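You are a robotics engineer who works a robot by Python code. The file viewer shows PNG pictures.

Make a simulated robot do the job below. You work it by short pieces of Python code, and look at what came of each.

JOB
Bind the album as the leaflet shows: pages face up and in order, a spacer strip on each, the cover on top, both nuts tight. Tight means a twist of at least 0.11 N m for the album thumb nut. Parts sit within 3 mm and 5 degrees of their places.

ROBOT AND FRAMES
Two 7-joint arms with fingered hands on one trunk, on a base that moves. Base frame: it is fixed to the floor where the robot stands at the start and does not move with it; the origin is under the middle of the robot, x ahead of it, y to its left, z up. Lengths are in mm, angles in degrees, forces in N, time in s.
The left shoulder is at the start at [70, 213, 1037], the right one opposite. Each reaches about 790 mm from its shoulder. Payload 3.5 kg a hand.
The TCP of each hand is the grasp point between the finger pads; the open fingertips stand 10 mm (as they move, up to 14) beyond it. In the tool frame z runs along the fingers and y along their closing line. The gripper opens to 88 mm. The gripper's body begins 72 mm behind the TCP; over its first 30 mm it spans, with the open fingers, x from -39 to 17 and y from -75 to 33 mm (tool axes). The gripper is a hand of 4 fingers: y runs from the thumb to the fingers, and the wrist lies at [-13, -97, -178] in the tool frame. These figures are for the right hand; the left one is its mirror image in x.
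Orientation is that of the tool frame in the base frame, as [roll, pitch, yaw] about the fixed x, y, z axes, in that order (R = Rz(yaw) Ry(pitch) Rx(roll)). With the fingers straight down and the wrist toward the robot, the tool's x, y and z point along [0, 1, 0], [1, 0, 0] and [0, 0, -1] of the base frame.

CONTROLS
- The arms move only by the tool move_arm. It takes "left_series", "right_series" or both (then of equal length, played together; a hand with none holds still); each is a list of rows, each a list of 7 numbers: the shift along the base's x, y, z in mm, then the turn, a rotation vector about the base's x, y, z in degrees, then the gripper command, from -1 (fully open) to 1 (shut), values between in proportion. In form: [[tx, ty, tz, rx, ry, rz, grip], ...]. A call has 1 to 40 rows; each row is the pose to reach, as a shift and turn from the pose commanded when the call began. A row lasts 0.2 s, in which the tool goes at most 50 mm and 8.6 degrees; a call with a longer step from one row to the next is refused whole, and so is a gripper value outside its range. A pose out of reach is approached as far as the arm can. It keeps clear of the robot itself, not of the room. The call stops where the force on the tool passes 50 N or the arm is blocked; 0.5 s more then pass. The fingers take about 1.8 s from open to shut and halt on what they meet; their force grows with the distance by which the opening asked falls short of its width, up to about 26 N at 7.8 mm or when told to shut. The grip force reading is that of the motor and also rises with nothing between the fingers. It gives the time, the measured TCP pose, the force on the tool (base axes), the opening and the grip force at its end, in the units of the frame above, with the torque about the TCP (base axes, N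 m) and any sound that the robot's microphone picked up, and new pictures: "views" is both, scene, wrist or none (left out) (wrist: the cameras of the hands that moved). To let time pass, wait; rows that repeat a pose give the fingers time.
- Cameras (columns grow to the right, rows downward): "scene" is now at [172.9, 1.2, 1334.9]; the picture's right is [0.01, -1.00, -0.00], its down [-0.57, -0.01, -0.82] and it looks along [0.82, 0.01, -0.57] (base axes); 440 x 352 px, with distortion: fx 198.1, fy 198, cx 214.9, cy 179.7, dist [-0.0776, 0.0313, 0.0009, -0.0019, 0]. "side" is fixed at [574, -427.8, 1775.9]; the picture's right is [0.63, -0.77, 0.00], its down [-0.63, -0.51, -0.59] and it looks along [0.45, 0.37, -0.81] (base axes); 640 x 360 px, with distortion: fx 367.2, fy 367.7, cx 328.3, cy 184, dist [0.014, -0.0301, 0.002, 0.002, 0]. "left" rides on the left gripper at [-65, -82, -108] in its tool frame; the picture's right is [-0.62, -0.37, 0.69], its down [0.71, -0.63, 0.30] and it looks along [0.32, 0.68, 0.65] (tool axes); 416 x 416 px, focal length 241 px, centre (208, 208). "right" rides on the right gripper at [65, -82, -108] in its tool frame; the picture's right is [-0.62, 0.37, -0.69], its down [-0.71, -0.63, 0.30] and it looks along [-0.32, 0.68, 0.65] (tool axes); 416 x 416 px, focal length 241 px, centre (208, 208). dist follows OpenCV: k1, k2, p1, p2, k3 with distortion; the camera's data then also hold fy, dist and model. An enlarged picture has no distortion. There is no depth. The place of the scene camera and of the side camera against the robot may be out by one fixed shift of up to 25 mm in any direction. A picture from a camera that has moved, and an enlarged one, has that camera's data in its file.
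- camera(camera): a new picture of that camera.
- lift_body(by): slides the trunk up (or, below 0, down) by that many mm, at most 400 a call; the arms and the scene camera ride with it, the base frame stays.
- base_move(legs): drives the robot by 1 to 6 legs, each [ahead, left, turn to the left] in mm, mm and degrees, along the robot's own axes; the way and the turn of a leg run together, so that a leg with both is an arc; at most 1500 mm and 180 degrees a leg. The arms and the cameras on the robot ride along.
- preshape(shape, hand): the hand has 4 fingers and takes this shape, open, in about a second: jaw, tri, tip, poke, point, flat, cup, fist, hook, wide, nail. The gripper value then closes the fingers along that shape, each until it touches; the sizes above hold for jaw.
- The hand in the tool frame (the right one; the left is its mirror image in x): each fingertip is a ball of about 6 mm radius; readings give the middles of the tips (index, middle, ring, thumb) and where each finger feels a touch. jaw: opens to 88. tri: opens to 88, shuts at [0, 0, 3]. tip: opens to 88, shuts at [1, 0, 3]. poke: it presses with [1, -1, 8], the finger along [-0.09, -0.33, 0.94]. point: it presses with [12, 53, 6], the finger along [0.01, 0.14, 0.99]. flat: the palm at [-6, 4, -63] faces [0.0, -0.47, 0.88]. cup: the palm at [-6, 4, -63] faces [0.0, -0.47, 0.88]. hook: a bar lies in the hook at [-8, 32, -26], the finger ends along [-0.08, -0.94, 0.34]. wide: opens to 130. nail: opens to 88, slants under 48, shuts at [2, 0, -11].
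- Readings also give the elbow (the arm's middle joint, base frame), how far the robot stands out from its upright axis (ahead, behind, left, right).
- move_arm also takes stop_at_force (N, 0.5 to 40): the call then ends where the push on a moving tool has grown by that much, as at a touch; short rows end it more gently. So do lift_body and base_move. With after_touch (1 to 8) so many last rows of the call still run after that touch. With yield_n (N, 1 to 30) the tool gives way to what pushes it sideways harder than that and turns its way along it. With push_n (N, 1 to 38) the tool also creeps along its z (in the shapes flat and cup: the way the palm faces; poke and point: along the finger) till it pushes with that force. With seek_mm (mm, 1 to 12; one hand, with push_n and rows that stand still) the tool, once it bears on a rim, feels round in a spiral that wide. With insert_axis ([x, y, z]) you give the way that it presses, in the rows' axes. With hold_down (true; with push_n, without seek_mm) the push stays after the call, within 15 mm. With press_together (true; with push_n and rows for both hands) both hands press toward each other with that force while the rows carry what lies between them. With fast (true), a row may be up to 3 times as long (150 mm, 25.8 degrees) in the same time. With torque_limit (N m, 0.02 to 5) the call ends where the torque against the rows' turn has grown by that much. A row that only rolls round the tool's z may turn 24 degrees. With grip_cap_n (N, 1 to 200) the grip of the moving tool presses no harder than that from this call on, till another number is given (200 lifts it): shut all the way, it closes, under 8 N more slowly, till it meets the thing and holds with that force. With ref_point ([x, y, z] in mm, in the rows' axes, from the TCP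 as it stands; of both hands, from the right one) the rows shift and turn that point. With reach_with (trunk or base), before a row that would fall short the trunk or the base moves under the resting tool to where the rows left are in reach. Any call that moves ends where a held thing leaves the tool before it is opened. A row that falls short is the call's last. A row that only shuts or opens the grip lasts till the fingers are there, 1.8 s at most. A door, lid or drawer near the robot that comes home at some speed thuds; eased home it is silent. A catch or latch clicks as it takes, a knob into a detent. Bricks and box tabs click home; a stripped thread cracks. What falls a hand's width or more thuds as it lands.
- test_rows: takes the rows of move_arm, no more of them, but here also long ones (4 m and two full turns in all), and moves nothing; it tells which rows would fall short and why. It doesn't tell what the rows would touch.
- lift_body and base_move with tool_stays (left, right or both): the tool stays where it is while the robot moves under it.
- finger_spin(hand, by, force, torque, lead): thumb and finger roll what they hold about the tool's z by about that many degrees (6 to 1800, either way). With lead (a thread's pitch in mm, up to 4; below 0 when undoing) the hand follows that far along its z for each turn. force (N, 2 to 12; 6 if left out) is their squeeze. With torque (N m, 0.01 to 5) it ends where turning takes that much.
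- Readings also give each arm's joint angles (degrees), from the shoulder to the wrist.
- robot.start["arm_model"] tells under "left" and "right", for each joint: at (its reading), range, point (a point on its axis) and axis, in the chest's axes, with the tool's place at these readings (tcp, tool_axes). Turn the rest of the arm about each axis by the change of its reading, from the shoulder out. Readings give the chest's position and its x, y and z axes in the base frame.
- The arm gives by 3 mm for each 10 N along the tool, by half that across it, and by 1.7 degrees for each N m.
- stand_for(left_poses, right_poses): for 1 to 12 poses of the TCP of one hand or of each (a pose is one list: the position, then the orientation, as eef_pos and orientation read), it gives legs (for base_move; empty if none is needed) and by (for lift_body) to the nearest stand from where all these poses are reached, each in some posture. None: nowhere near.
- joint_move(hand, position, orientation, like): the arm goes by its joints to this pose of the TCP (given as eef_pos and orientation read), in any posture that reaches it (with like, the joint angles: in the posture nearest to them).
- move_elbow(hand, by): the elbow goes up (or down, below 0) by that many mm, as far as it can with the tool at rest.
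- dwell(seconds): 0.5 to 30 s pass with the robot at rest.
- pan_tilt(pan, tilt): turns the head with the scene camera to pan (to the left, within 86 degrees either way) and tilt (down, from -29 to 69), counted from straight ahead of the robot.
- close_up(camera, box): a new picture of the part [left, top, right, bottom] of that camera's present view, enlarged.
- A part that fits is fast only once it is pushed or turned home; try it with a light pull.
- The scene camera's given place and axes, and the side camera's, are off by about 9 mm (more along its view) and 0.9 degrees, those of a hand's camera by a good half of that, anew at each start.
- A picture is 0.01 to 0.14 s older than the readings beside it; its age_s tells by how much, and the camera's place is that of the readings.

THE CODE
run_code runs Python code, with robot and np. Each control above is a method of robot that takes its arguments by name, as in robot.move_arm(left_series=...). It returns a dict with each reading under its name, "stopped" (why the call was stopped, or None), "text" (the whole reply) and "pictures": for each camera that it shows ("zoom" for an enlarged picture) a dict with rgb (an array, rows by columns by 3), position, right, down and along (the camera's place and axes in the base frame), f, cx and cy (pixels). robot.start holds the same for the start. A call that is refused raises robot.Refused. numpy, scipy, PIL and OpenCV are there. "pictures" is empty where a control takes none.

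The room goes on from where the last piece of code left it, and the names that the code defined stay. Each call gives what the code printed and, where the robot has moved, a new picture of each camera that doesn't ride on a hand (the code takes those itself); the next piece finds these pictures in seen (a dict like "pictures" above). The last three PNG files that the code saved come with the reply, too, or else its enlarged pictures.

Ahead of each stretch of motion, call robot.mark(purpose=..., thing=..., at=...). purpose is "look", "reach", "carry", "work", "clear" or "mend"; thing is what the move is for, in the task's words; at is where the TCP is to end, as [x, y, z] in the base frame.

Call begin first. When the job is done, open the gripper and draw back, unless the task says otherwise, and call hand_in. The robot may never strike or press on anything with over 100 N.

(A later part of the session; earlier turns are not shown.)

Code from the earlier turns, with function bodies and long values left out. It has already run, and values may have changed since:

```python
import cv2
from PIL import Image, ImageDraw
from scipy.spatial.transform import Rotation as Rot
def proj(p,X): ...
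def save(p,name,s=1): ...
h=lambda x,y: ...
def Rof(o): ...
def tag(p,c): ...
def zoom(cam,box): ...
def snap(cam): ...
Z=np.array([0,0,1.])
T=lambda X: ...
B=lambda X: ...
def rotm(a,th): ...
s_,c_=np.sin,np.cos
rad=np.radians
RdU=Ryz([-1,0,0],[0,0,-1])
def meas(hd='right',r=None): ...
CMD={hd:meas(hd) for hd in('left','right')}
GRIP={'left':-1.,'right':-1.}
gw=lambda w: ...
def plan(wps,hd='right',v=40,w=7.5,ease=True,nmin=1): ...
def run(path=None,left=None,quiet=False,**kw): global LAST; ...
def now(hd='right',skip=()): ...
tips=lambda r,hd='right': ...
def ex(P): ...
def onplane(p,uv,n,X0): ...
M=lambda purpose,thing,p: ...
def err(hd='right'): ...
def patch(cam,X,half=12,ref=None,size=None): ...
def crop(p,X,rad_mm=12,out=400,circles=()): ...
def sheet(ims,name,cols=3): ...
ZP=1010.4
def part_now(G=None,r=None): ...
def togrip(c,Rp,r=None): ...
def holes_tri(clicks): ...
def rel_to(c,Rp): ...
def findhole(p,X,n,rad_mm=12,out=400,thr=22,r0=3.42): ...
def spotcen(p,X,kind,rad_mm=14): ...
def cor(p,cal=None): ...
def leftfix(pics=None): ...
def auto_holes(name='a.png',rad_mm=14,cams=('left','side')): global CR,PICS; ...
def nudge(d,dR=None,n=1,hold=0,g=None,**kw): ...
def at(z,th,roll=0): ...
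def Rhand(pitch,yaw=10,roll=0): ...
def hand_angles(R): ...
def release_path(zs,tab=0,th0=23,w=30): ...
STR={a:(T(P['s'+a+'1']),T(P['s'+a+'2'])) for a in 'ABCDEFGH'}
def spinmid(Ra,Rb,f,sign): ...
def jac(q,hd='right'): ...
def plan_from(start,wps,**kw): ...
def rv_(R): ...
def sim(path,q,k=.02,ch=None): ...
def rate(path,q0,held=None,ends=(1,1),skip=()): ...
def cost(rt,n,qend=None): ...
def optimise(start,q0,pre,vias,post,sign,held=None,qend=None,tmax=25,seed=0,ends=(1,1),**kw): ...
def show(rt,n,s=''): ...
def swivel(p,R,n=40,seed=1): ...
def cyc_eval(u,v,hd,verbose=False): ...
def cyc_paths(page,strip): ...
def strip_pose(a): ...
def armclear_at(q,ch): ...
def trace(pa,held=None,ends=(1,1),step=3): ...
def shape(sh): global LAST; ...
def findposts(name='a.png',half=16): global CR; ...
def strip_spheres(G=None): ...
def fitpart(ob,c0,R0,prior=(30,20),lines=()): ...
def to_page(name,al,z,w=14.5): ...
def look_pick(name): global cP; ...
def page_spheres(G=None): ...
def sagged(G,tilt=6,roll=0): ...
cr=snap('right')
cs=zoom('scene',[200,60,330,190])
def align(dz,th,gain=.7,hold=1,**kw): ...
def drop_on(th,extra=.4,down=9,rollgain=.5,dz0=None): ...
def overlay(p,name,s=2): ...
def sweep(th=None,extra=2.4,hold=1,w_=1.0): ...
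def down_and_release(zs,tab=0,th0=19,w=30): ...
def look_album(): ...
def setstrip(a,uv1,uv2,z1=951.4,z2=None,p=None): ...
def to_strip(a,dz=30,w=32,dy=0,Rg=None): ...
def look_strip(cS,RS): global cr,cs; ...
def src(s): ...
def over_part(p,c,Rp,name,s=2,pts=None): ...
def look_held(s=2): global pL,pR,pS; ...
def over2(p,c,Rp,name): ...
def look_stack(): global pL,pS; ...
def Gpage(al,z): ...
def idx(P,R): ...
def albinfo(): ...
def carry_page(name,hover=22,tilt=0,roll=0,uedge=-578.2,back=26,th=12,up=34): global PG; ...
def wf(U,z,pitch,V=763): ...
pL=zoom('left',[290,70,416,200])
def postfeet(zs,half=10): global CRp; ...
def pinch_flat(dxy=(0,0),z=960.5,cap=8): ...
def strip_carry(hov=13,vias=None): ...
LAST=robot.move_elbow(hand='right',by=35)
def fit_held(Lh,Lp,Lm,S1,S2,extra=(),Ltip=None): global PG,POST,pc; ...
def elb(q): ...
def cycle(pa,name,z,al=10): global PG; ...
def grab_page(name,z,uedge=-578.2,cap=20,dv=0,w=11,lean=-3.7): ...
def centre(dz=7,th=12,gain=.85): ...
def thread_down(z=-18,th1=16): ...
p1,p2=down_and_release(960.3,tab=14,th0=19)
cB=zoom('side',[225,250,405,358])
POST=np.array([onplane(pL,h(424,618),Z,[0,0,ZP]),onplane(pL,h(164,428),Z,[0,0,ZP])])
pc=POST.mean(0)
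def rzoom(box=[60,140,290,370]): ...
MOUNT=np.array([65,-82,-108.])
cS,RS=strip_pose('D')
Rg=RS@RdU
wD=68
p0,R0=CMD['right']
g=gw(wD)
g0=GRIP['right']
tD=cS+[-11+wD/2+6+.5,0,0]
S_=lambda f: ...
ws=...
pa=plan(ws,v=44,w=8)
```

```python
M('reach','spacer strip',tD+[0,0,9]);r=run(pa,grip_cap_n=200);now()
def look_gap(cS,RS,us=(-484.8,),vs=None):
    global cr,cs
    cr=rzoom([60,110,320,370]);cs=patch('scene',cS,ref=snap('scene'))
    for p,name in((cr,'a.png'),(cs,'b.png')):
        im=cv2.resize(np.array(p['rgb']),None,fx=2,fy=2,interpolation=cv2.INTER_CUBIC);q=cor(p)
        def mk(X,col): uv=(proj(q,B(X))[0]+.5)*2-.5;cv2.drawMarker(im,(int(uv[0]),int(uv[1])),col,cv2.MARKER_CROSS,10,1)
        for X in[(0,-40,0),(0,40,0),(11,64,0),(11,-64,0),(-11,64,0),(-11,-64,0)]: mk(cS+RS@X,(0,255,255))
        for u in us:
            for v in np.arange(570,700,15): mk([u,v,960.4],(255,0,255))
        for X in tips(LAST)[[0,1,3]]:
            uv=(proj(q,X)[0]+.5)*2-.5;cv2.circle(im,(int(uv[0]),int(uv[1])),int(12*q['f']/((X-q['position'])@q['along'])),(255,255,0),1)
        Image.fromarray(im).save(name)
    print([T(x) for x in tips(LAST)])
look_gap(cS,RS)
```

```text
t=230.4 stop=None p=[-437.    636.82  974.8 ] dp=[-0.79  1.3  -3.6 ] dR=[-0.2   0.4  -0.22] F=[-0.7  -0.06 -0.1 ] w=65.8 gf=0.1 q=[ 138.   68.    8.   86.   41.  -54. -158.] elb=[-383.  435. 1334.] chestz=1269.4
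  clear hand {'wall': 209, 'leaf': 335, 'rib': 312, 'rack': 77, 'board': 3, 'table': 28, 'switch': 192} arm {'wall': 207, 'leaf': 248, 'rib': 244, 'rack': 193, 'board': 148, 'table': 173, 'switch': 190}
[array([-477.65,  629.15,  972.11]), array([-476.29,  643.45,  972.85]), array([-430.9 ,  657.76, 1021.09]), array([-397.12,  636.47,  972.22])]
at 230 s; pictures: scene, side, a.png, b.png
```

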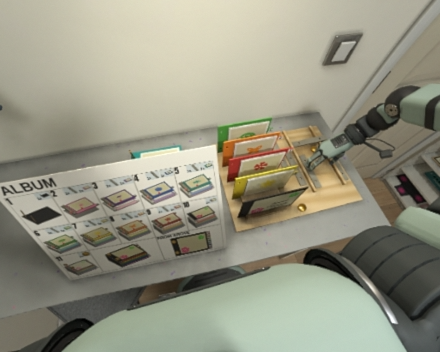

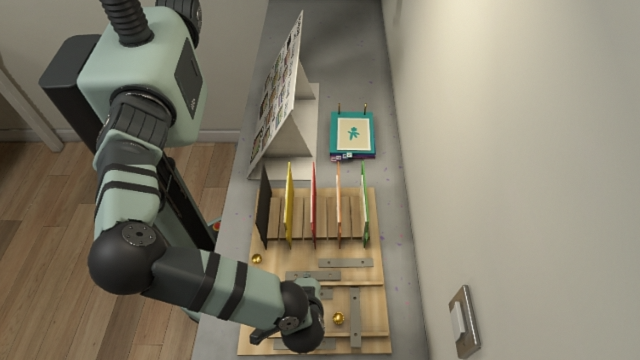

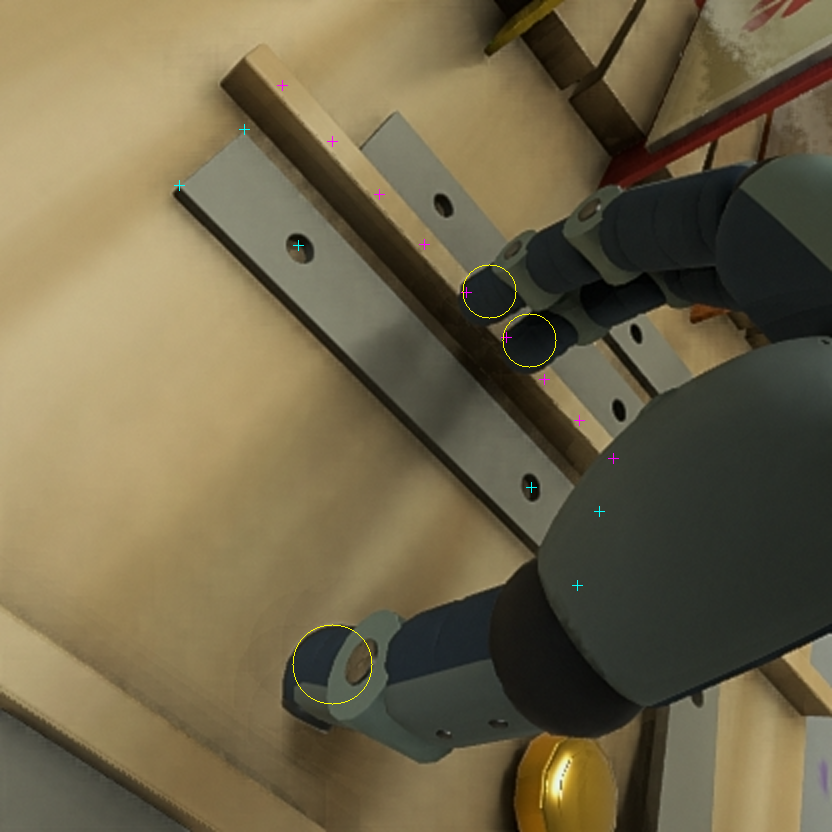

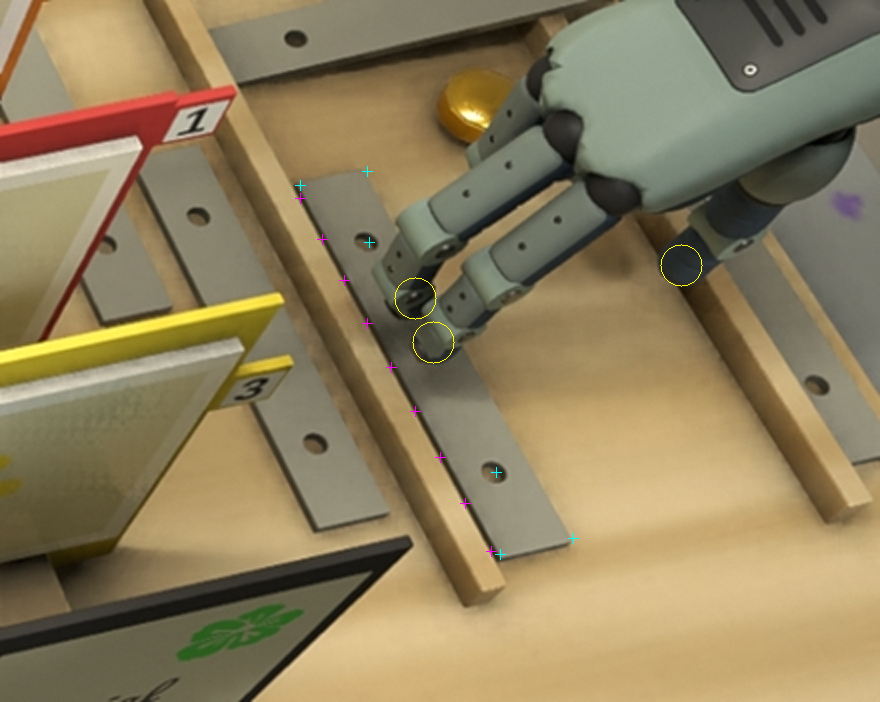

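```python
pm,Rm=meas();p0,R0=CMD['right'];dR=rv_(R0@Rm.T)
r=run(plan([(p0+[.4,-.5,962-pm[2]],Rot.from_rotvec(dR*.7).as_matrix()@R0)],v=7,ease=False))
r=run([CMD['right']+(GRIP['right'],)]*3,push_n=4);look_gap(cS,RS,us=())
```

```text
t=231.3 stop=None p=[-435.39  637.95  964.3 ] dp=[ 0.42  2.92 -1.3 ] dR=[-0.04  0.18  0.12] F=[0.55 0.19 0.2 ] w=65.8 gf=0.0 q=[ 135.   68.    8.   85.   38.  -54. -158.] elb=[-384.  440. 1329.] chestz=1269.4
t=232.1 stop=None p=[-436.47  638.07  962.3 ] dp=[0. 0. 0.] dR=[0. 0. 0.] F=[-0.57  0.87  2.7 ] w=65.7 gf=0.1 q=[ 134.   68.    9.   85.   38.  -54. -158.] elb=[-385.  439. 1327.] chestz=1269.5
   left_mean force [0.08, -0.21, -0.07]
   right_mean force [0.1, -0.29, 1.37]
   right_touch [None, [-8.7, 41.2, 10.4], None, None]
[array([-477.01,  629.99,  959.27]), array([-476.62,  645.9 ,  959.63]), array([-430.91,  658.75, 1008.77]), array([-396.57,  638.16,  960.  ])]
at 232 s; pictures: scene, side, a.png, b.png
```

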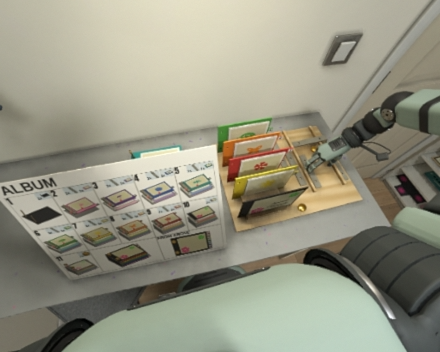

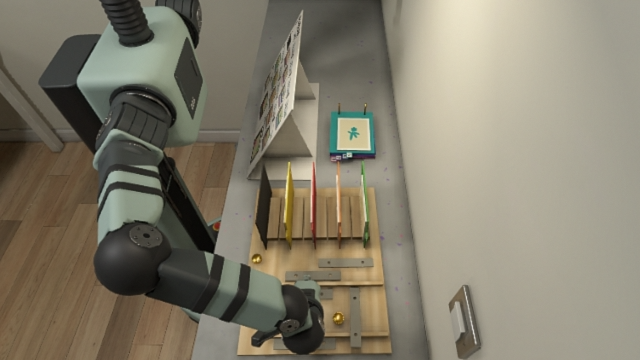

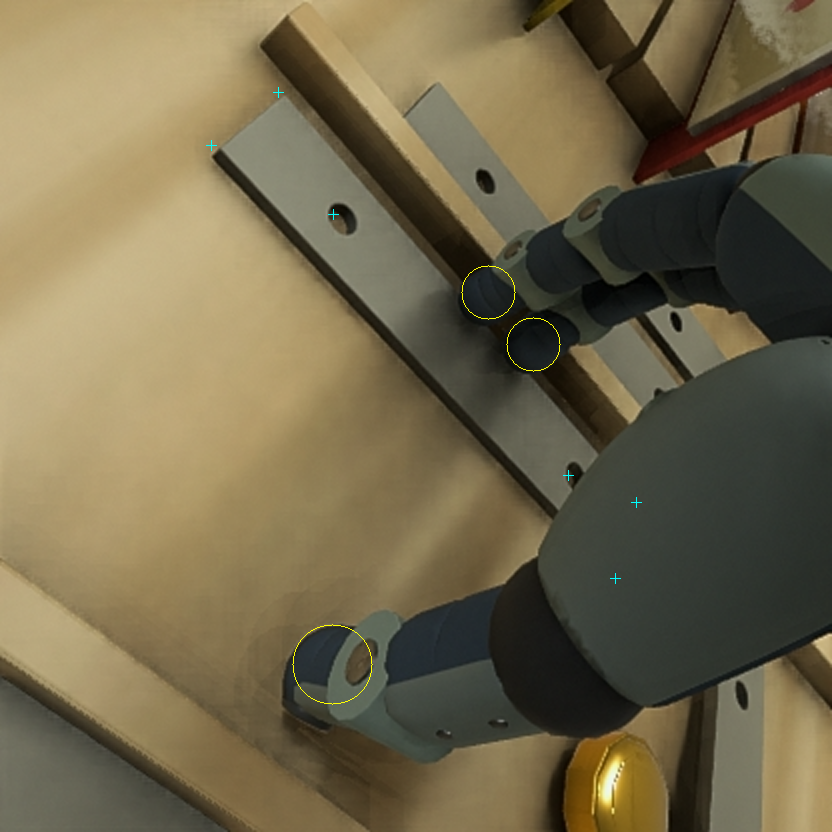

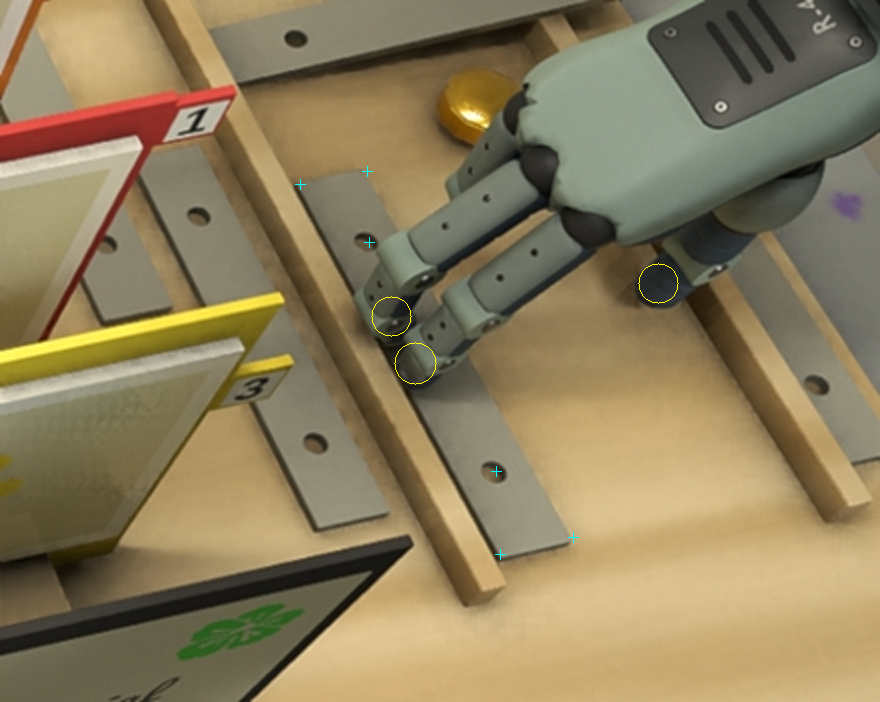

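```python
p0,R0=CMD['right'];g=GRIP['right'];r=run([(p0+[-1,0,0],R0,g),(p0+[-2,0,0],R0,g),(p0+[-2,0,0],R0,g)],push_n=4);look_gap(cS,RS,us=())
```

```text
t=233.2 stop=None p=[-438.48  637.55  961.9 ] dp=[0. 0. 0.] dR=[0. 0. 0.] F=[1.97 1.09 5.  ] w=65.4 gf=0.1 q=[ 134.   68.    9.   85.   38.  -54. -158.] elb=[-381.  439. 1332.] chestz=1269.5
   right_touch [None, [-7.9, 41.1, 7.0], None, None]
[array([-479.05,  629.54,  959.01]), array([-478.13,  645.74,  959.37]), array([-432.73,  658.21, 1008.35]), array([-398.59,  637.57,  959.46])]
at 233 s; pictures: scene, side, a.png, b.png
```

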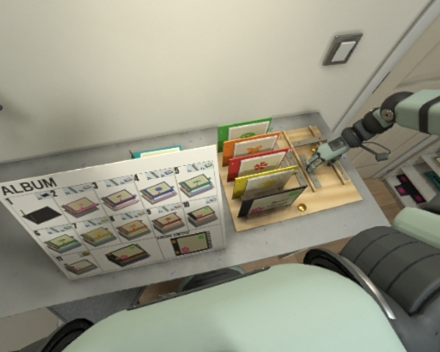

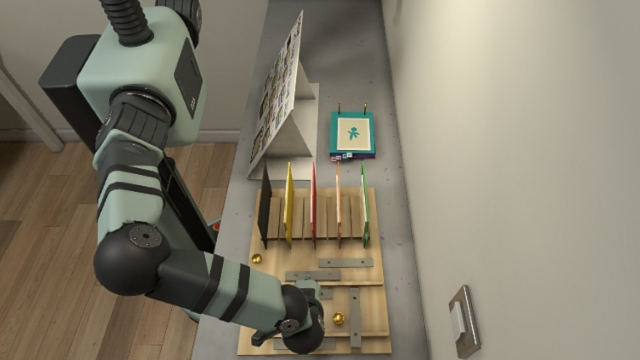

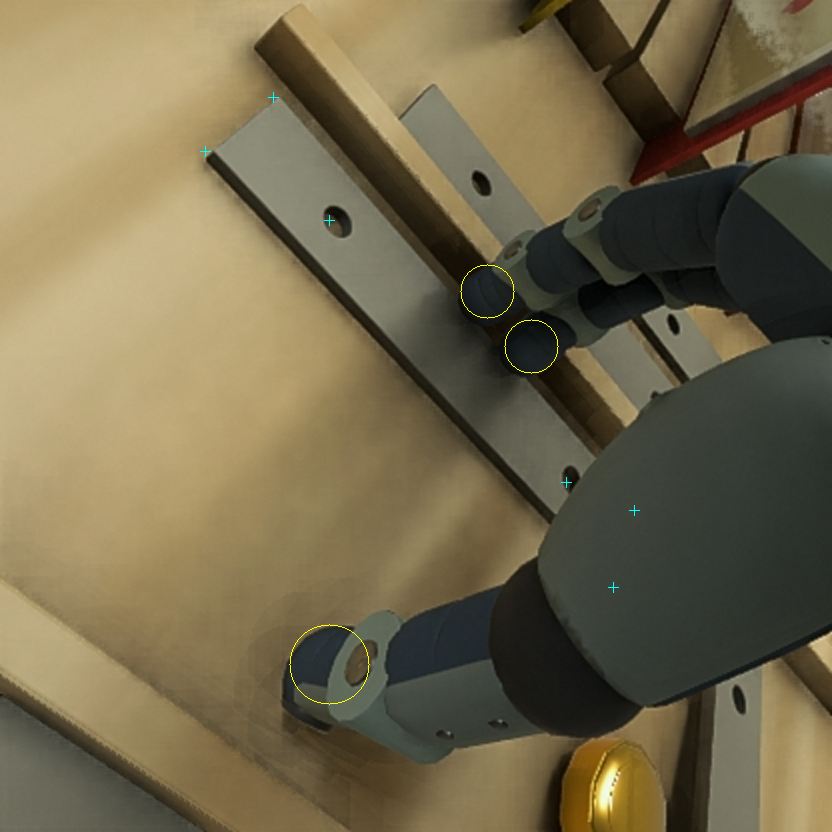

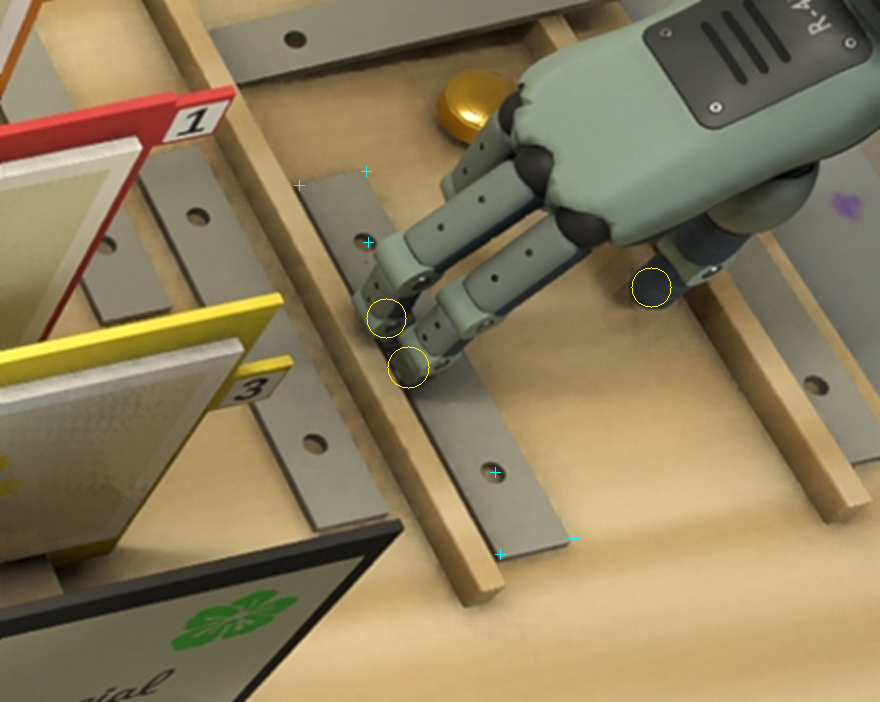

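```python
p0,R0=CMD['right'];r=run([(p0+[.5,0,0],R0,gw(w)) for w in(60,52,44)],push_n=4);look_gap(cS,RS,us=());print(r['right_fingertips'])
```

```text
t=235.5 stop=None p=[-436.46  636.37  958.3 ] dp=[0. 0. 0.] dR=[0. 0. 0.] F=[-0.05 -0.22  1.2 ] w=43.4 gf=0.1 q=[ 133.   68.    9.   85.   37.  -53. -158.] elb=[-385.  439. 1328.] chestz=1269.4
   left_mean force [0.35, -0.4, 0.12]
   right_mean force [-0.17, 0.08, 0.43]
   right_touch [None, [-10.1, 26.0, 9.2], None, None]
[array([-464.43,  629.28,  954.88]), array([-464.88,  643.57,  955.63]), array([-430.9 ,  656.82, 1004.99]), array([-407.55,  636.68,  955.3 ])]
[[7.0, 28.0, 3.3], [-7.3, 28.4, 2.6], [-20.6, -5.8, -46.6], [-0.2, -28.9, 3.1]]
at 235 s; pictures: scene, side, a.png, b.png
```

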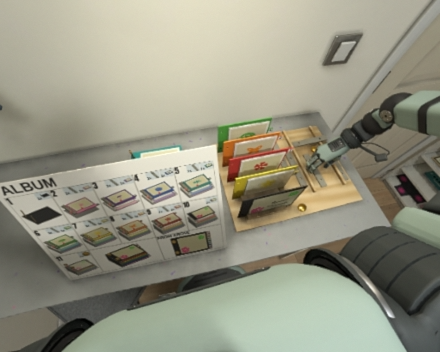

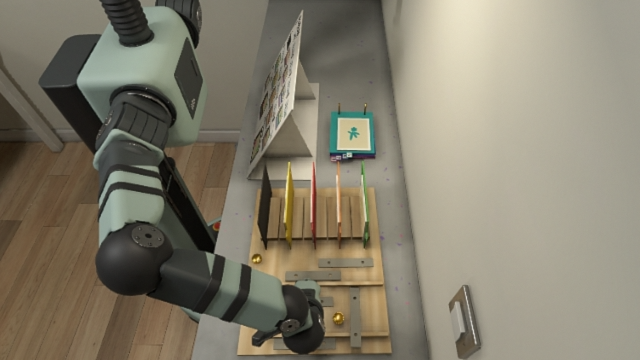

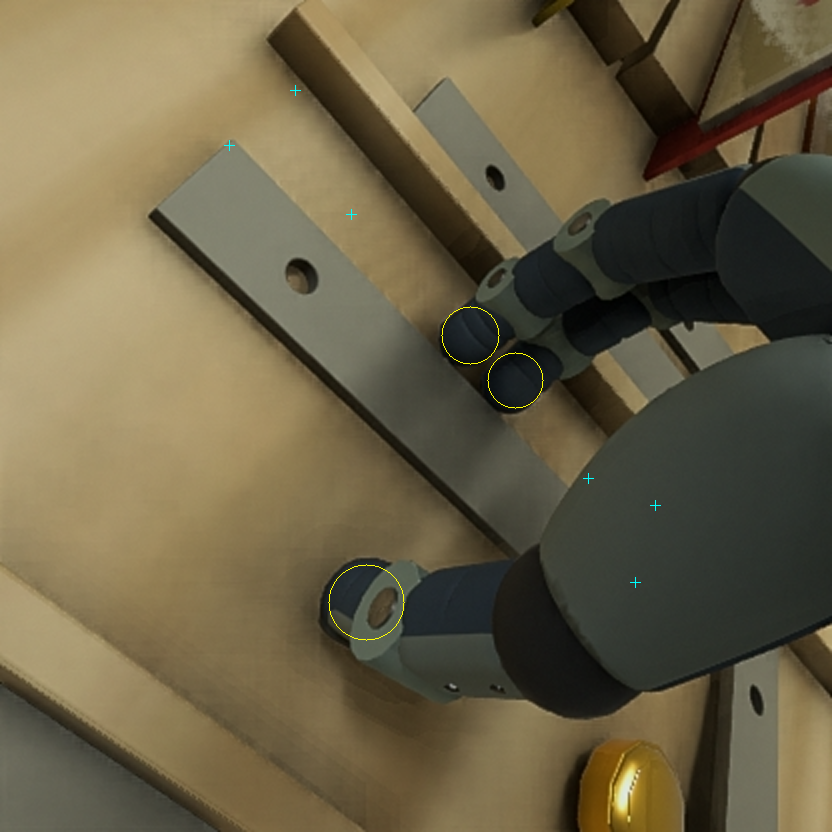

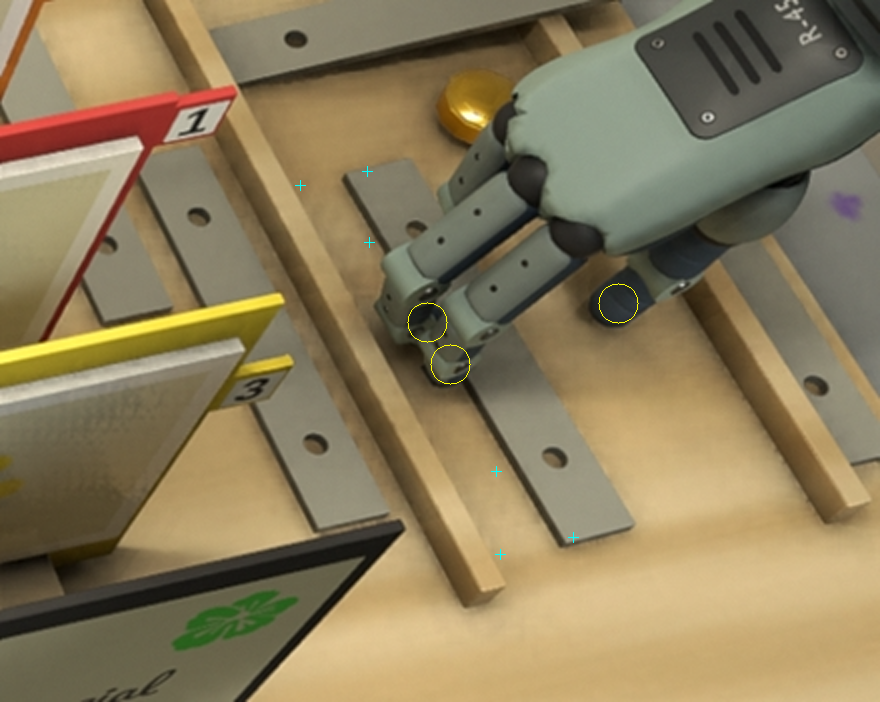

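```python
p0,R0=CMD['right'];R1=rotm([1,0,0],rad(2))@R0
r=run([(p0,R1,gw(36))]*2,push_n=5)
r=run([CMD['right']+(1.,)],push_n=4,grip_cap_n=8);print(r['right_fingertips'])
M('carry','spacer strip',np.r_[pc[:2],975])
r=nudge([0,0,24],n=3);PG=(np.array([1.,-3,9]),RdU.T);c,Rp=part_now()
def look_grip():
    global cr,cs
    c,Rp=part_now();cr=rzoom();cs=patch('scene',c,ref=snap('scene'));over_part(cr,c,Rp,'a.png');over_part(cs,c,Rp,'b.png')
look_grip()
```

```text
t=236.4 stop=None p=[-436.26  636.46  958.1 ] dp=[0. 0. 0.] dR=[0. 0. 0.] F=[ 1.43 -0.16  2.8 ] w=31.0 gf=0.0 q=[ 135.   70.    8.   86.   37.  -52. -159.] elb=[-379.  432. 1325.] chestz=1269.5
   right_touch [[9.9, 21.8, 8.5], None, None, None]
t=237.1 stop=None p=[-435.89  637.98  958.  ] dp=[0. 0. 0.] dR=[0. 0. 0.] F=[1.18 0.31 5.2 ] w=18.1 gf=0.0 q=[ 136.   69.    8.   86.   38.  -52. -159.] elb=[-379.  432. 1325.] chestz=1268.6
   right_touch [None, None, None, [3.3, -22.4, 10.9]]
[[8.3, 16.0, 3.4], [-7.2, 14.6, 3.4], [-21.4, -6.6, -45.8], [0.3, -18.9, 2.6]]
t=238.2 stop=None p=[-435.93  637.62  980.1 ] dp=[-0.04 -0.36 -1.9 ] dR=[-0.4   0.3   0.11] F=[ 0.06 -0.7   0.8 ] w=0.0 gf=2.7 q=[ 142.   69.    5.   88.   41.  -53. -159.] elb=[-381.  426. 1337.] chestz=1268.5
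at 238 s; pictures: scene, side, a.png, b.png
```

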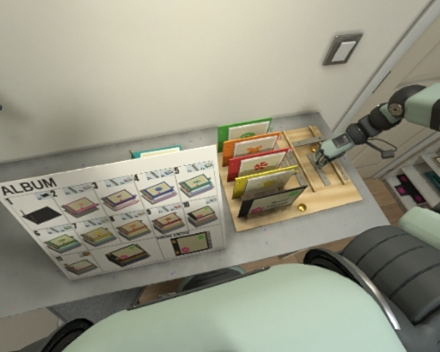

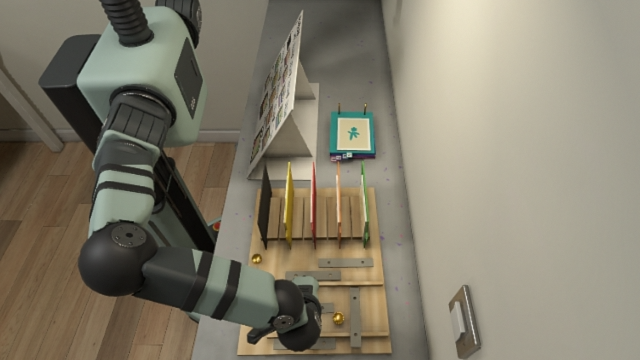

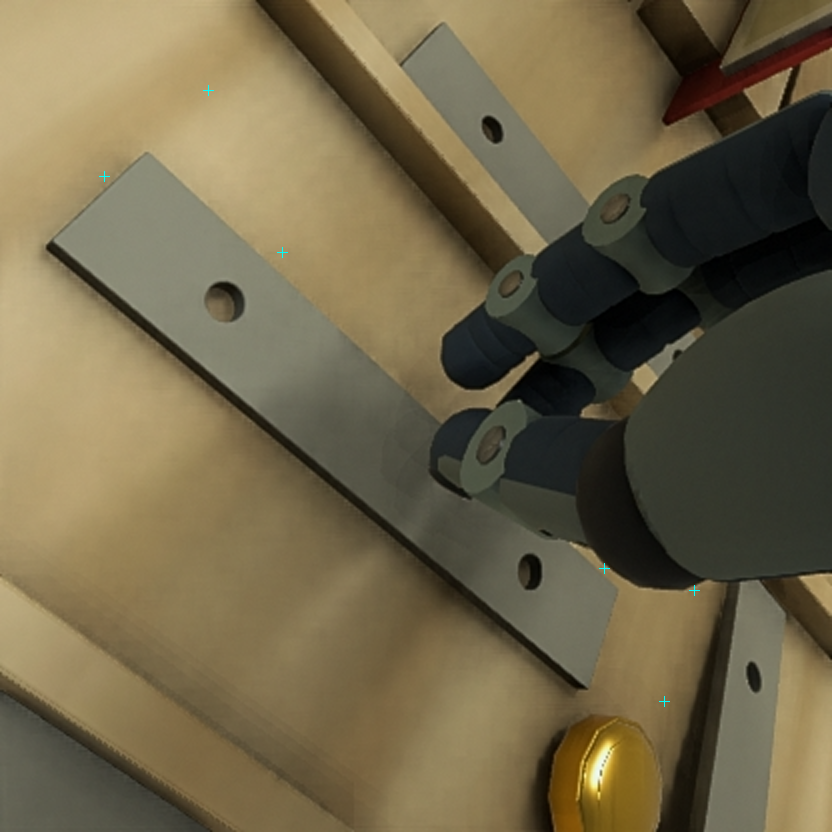

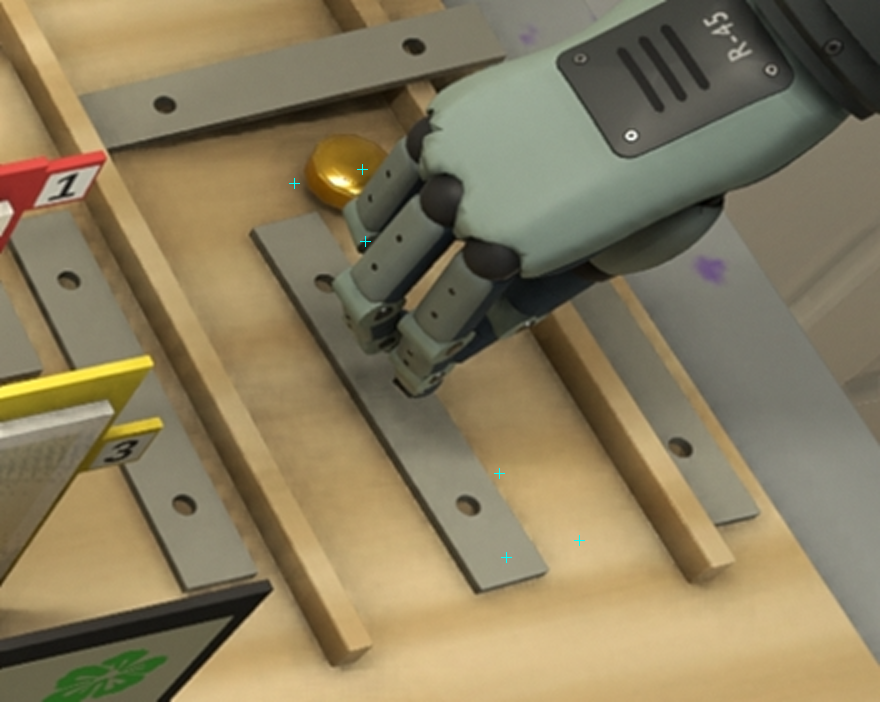

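```python
H1=onplane(cr,h(224,301),Z,[0,0,951.4]);H2=onplane(cr,h(530,571),Z,[0,0,951.4]);print(H1,H2,onplane(cs,h(468,505),Z,[0,0,951.4]))
STR['D']=(H1,H2);cS,RS=strip_pose('D');e_=err();Rg=rotm([1,0,0],rad(1))@RS@RdU
M('mend','spacer strip',cS+[0,0,8])
p0,R0=CMD['right'];pt=np.r_[cS[:2]-e_[:2],p0[2]]
r=run([(p0,R0,gw(32))])
r=run(plan([(pt+[0,0,-8],Rg),(np.r_[pt[:2],960-e_[2]],Rg)],v=8,ease=False))
def push_close(n=3,cap=8,f=3.5):
    for i in range(3):
        r=run([CMD['right']+(GRIP['right'],)]*(3 if i==0 else 2),push_n=f,quiet=True);F=T(r['right_wrist_force'])[2];print('  push',F,meas()[0][2],r.get('right_touch'))
        if F>1.8: break
    r=run([CMD['right']+(1.,)]*n,push_n=3,grip_cap_n=cap);print(r['right_fingertips']);return r
r=push_close()
```

```text
[-430.54  598.82  951.4 ] [-434.57  678.29  951.4 ] [-432.17  597.11  951.4 ]
t=239.2 stop=None p=[-436.11  637.25  980.6 ] dp=[-0.22 -0.73 -1.4 ] dR=[-0.4   0.3   0.11] F=[ 0.48  0.25 -0.4 ] w=31.8 gf=0.0 q=[ 142.   69.    5.   88.   42.  -53. -159.] elb=[-381.  426. 1337.] chestz=1268.5
   left_mean force [-0.09, -0.16, -0.05]
   right_mean force [0.14, -0.1, 0.06]
t=240.2 stop=None p=[-433.53  638.6   961.5 ] dp=[-1.01 -0.32 -0.4 ] dR=[-0.21  0.24 -0.19] F=[-0.53 -0.47 -0.6 ] w=32.0 gf=0.1 q=[ 133.   67.    8.   84.   36.  -55. -160.] elb=[-387.  447. 1330.] chestz=1269.6
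  push 1.8 958.0 [[10.8, 23.1, 9.7], None, None, [2.8, -25.9, 9.8]]
  push 3.7 957.9 [[10.9, 23.6, 9.4], None, None, [5.1, -26.2, 9.4]]
t=243.4 stop=None p=[-433.55  637.96  959.2 ] dp=[0. 0. 0.] dR=[0. 0. 0.] F=[-0.87  0.21  4.3 ] w=10.6 gf=4.9 q=[ 132.   67.    8.   84.   36.  -55. -159.] elb=[-387.  447. 1332.] chestz=1268.5
   left_mean force [0.02, -0.09, -0.31]
   right_mean force [-0.4, -0.35, 4.67]
   right_touch [[7.1, 8.3, 7.9], [-7.2, 7.3, 7.7], None, [0.3, -16.2, 6.7]]
[[8.6, 10.7, 4.0], [-7.6, 9.1, 4.9], [-21.2, -4.9, -46.3], [0.8, -19.3, 2.9]]
at 243 s; pictures: scene, side
```

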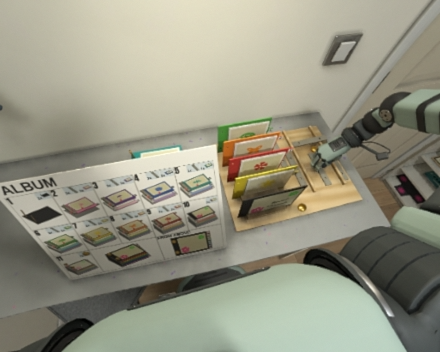

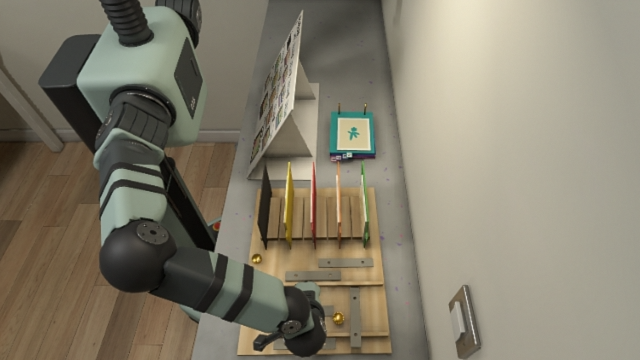

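```python
M('carry','spacer strip',np.r_[pc[:2],975])
p0,R0=CMD['right'];r=run([(p0+[0,0,d],R0,1.) for d in(1,6,14,24)]);PG=(np.array([1.,-4,7]),RdU.T);look_grip()
```

```text
t=244.7 stop=None p=[-433.51  637.54  980.3 ] dp=[ 0.04 -0.42 -2.9 ] dR=[-0.   0.1  0. ] F=[-0.97 -0.22 -0.1 ] w=10.0 gf=8.0 q=[ 140.   65.    2.   86.   35.  -57. -158.] elb=[-387.  439. 1343.] chestz=1268.2
   right_touch [[9.9, 7.8, 9.4], [-7.8, 7.8, 9.7], None, [-5.0, -14.3, 8.7]]
at 245 s; pictures: scene, side, a.png, b.png
```

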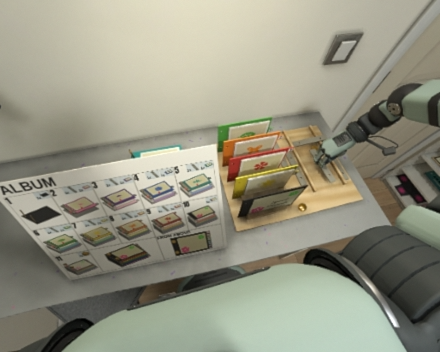

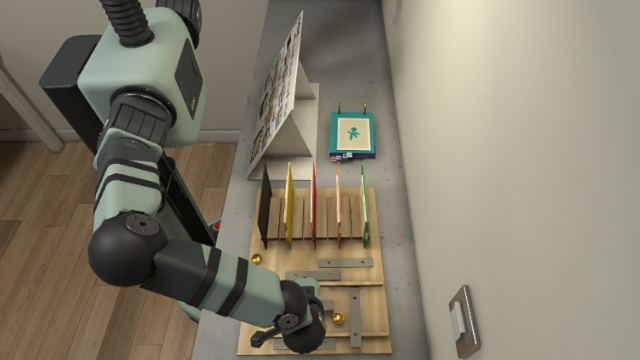

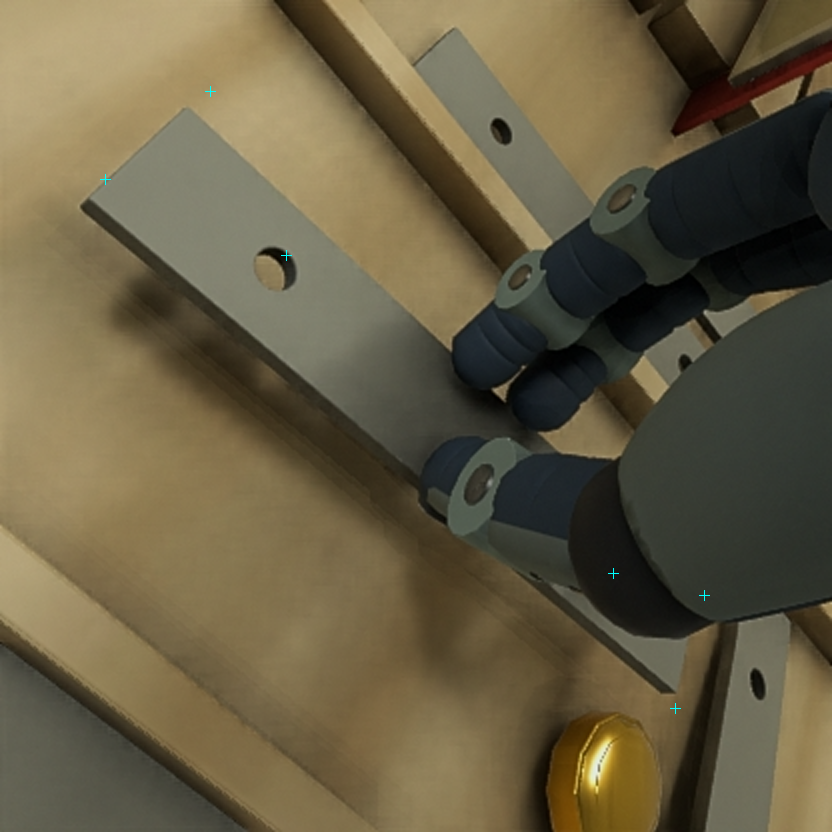

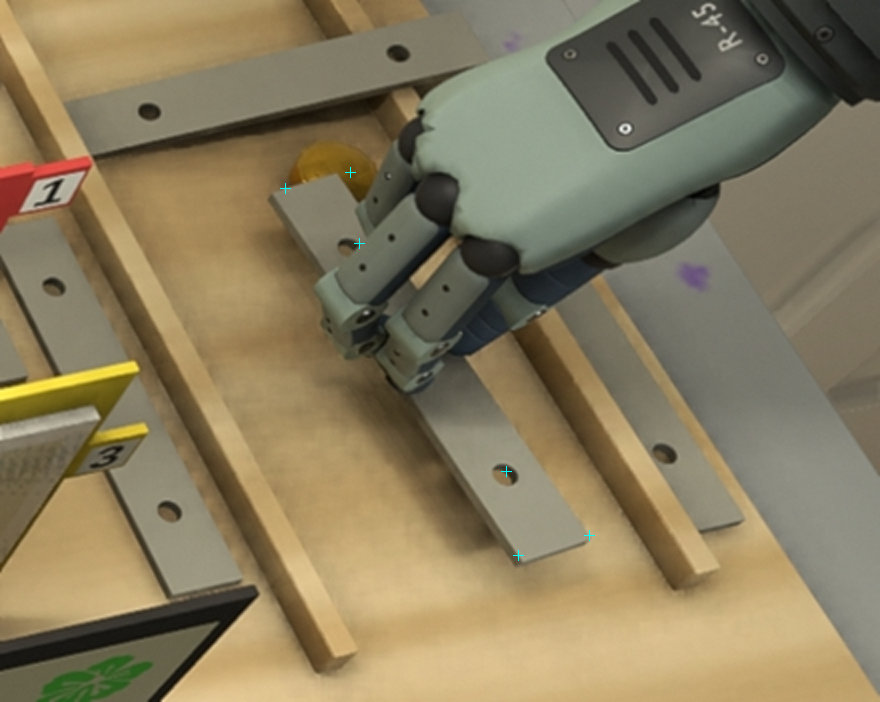

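```python
c,Rp=part_now()
ob=[(cr,h(275,268),(0,-40,0),.5),(cr,h(188,107),(-11,-64,0),.7),(cr,h(86,200),(11,-64,0),.7),(cr,h(673,692),(11,64,-3),1.5),(cs,h(505,475),(0,-40,0),.7),(cs,h(521,563),(-11,-64,0),.9),(cs,h(588,544),(11,-64,0),.9),(cs,h(347,247),(0,40,0),.7)]
c,Rp=fitpart(ob,c,Rp);PG=togrip(c,Rp);print(PG)
pa=strip_carry(hov=12)
```

```text
fit res [0.4 0.  0.4 1.  0.5 0.7 1.5 0.6] []
(array([ 1.04, -2.95,  8.79]), array([[-0.05, -1.  ,  0.03],
       [-1.  ,  0.05, -0.02],
       [ 0.02, -0.03, -1.  ]]))
 19 rows; margin 13.0 err 0 step 8 {'wall': 76, 'leaf': 50, 'rib': 67, 'rack': 30, 'board': 64, 'table': 89, 'switch': 138} end q [104. -10.  54.  57.  20. -35. -79.]
    [-434.  638. 1005.] [ 145.   64.   -0.   86.   37.  -59. -158.]
    [-491.  682. 1106.] [ 152.   56.    9.   89.   41.  -63. -143.]
    [-600.  734. 1126.] [ 140.   49.   29.   91.   34.  -56. -121.]
    [-723.  759. 1126.] [ 129.   38.   44.   92.   28.  -47. -103.]
    [-849.  770. 1113.] [121.  22.  53.  86.  24. -39. -89.]
    [-976.  773. 1085.] [113.   2.  57.  71.  23. -36. -80.]
    [-1033.   773.  1031.] [104. -10.  54.  57.  20. -35. -79.]
  test: every row is in reach
at 245 s; pictures: scene, side
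```

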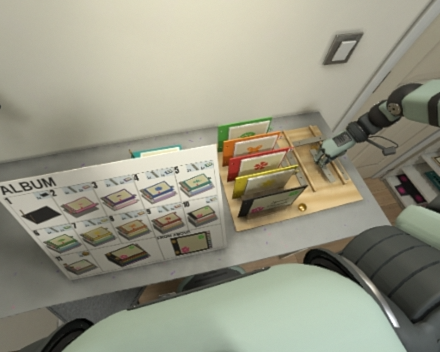

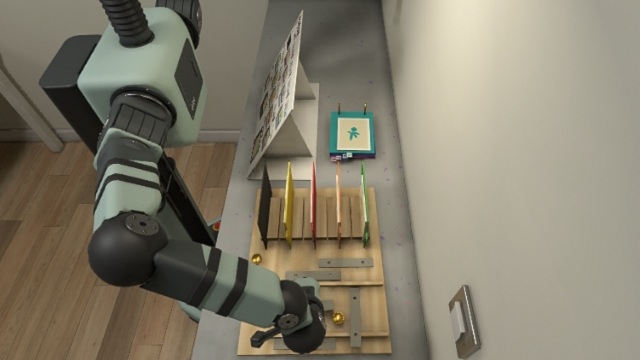

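```python
def autoposts():
    """post tips' flat tops in the left camera, by their rim's circle"""
    global POST,pc
    p=patch('left',POST.mean(0));p['fix']=leftfix();out=[];ims=[]
    for X in POST:
        im,back=crop(p,X,8,400);q=cor(p);dist=(B(X)-q['position'])@q['along'];s=400/(2*8*q['f']/dist)
        uv=proj(q,[B(X),B(X+[1,0,0]),B(X+[0,1,0])]);J=np.stack([uv[1]-uv[0],uv[2]-uv[0]],1)*s
        k=int(np.linalg.norm(J,2)*2.3)+1;yy,xx=np.mgrid[-k:k+1,-k:k+1];rr_=np.linalg.norm(np.einsum('ij,jkl->ikl',np.linalg.inv(J),np.stack([xx,yy])),axis=0)
        I=im.astype(np.float32);I=I[...,0]-I[...,2];Ki=(rr_<1.4).astype(np.float32);Ko=((rr_>1.6)&(rr_<2.1)).astype(np.float32)
        sc=cv2.filter2D(I,-1,Ki/Ki.sum()-Ko/Ko.sum());y,x=np.unravel_index(sc.argmax(),sc.shape)
        out.append(onplane(*back(x,y),Z,[0,0,ZP]))
        for t in np.linspace(0,2*np.pi,20,endpoint=False):
            d=J@[1.5*c_(t),1.5*s_(t)];cv2.circle(im,(int(round(x+d[0])),int(round(y+d[1]))),1,(0,255,255),-1)
        ims.append(im)
    out=np.array(out);d=np.linalg.norm(out[1]-out[0]);print(' posts moved',(out-POST).round(1).tolist(),'d',d.round(1))
    if abs(d-80.2)<.7: POST=out;pc=POST.mean(0)
    else: print(' NOT TAKEN');sheet(ims,'posts.png',2)
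autoposts();r=run(pa);now();look_held()
```

```text
posts moved [[0.6, 0.2, 0.0], [0.3, 0.3, 0.0]] d 80.2
t=249.6 stop=None p=[-1031.44   775.39  1029.3 ] dp=[ 1.76  2.53 -1.8 ] dR=[ 0.13 -0.1   0.35] F=[ 0.76 -0.65  0.4 ] w=10.3 gf=8.2 q=[104.  -9.  56.  58.  23. -34. -81.] elb=[-731.  612. 1321.] chestz=1267.8
   right_touch [[10.2, 7.6, 9.9], [-8.3, 7.8, 8.6], None, [-5.4, -14.3, 8.6]]
  clear hand {'wall': 90, 'leaf': 74, 'rib': 73, 'rack': 192, 'board': 248, 'table': 82, 'switch': 524} arm {'wall': 88, 'leaf': 41, 'rib': 106, 'rack': 157, 'board': 255, 'table': 230, 'switch': 387}
[ 1.36  2.34 10.21] roll 0.1 tilt 0.1 yaw 0.1
at 250 s; pictures: scene, side, a.png, b.png, c.png
```

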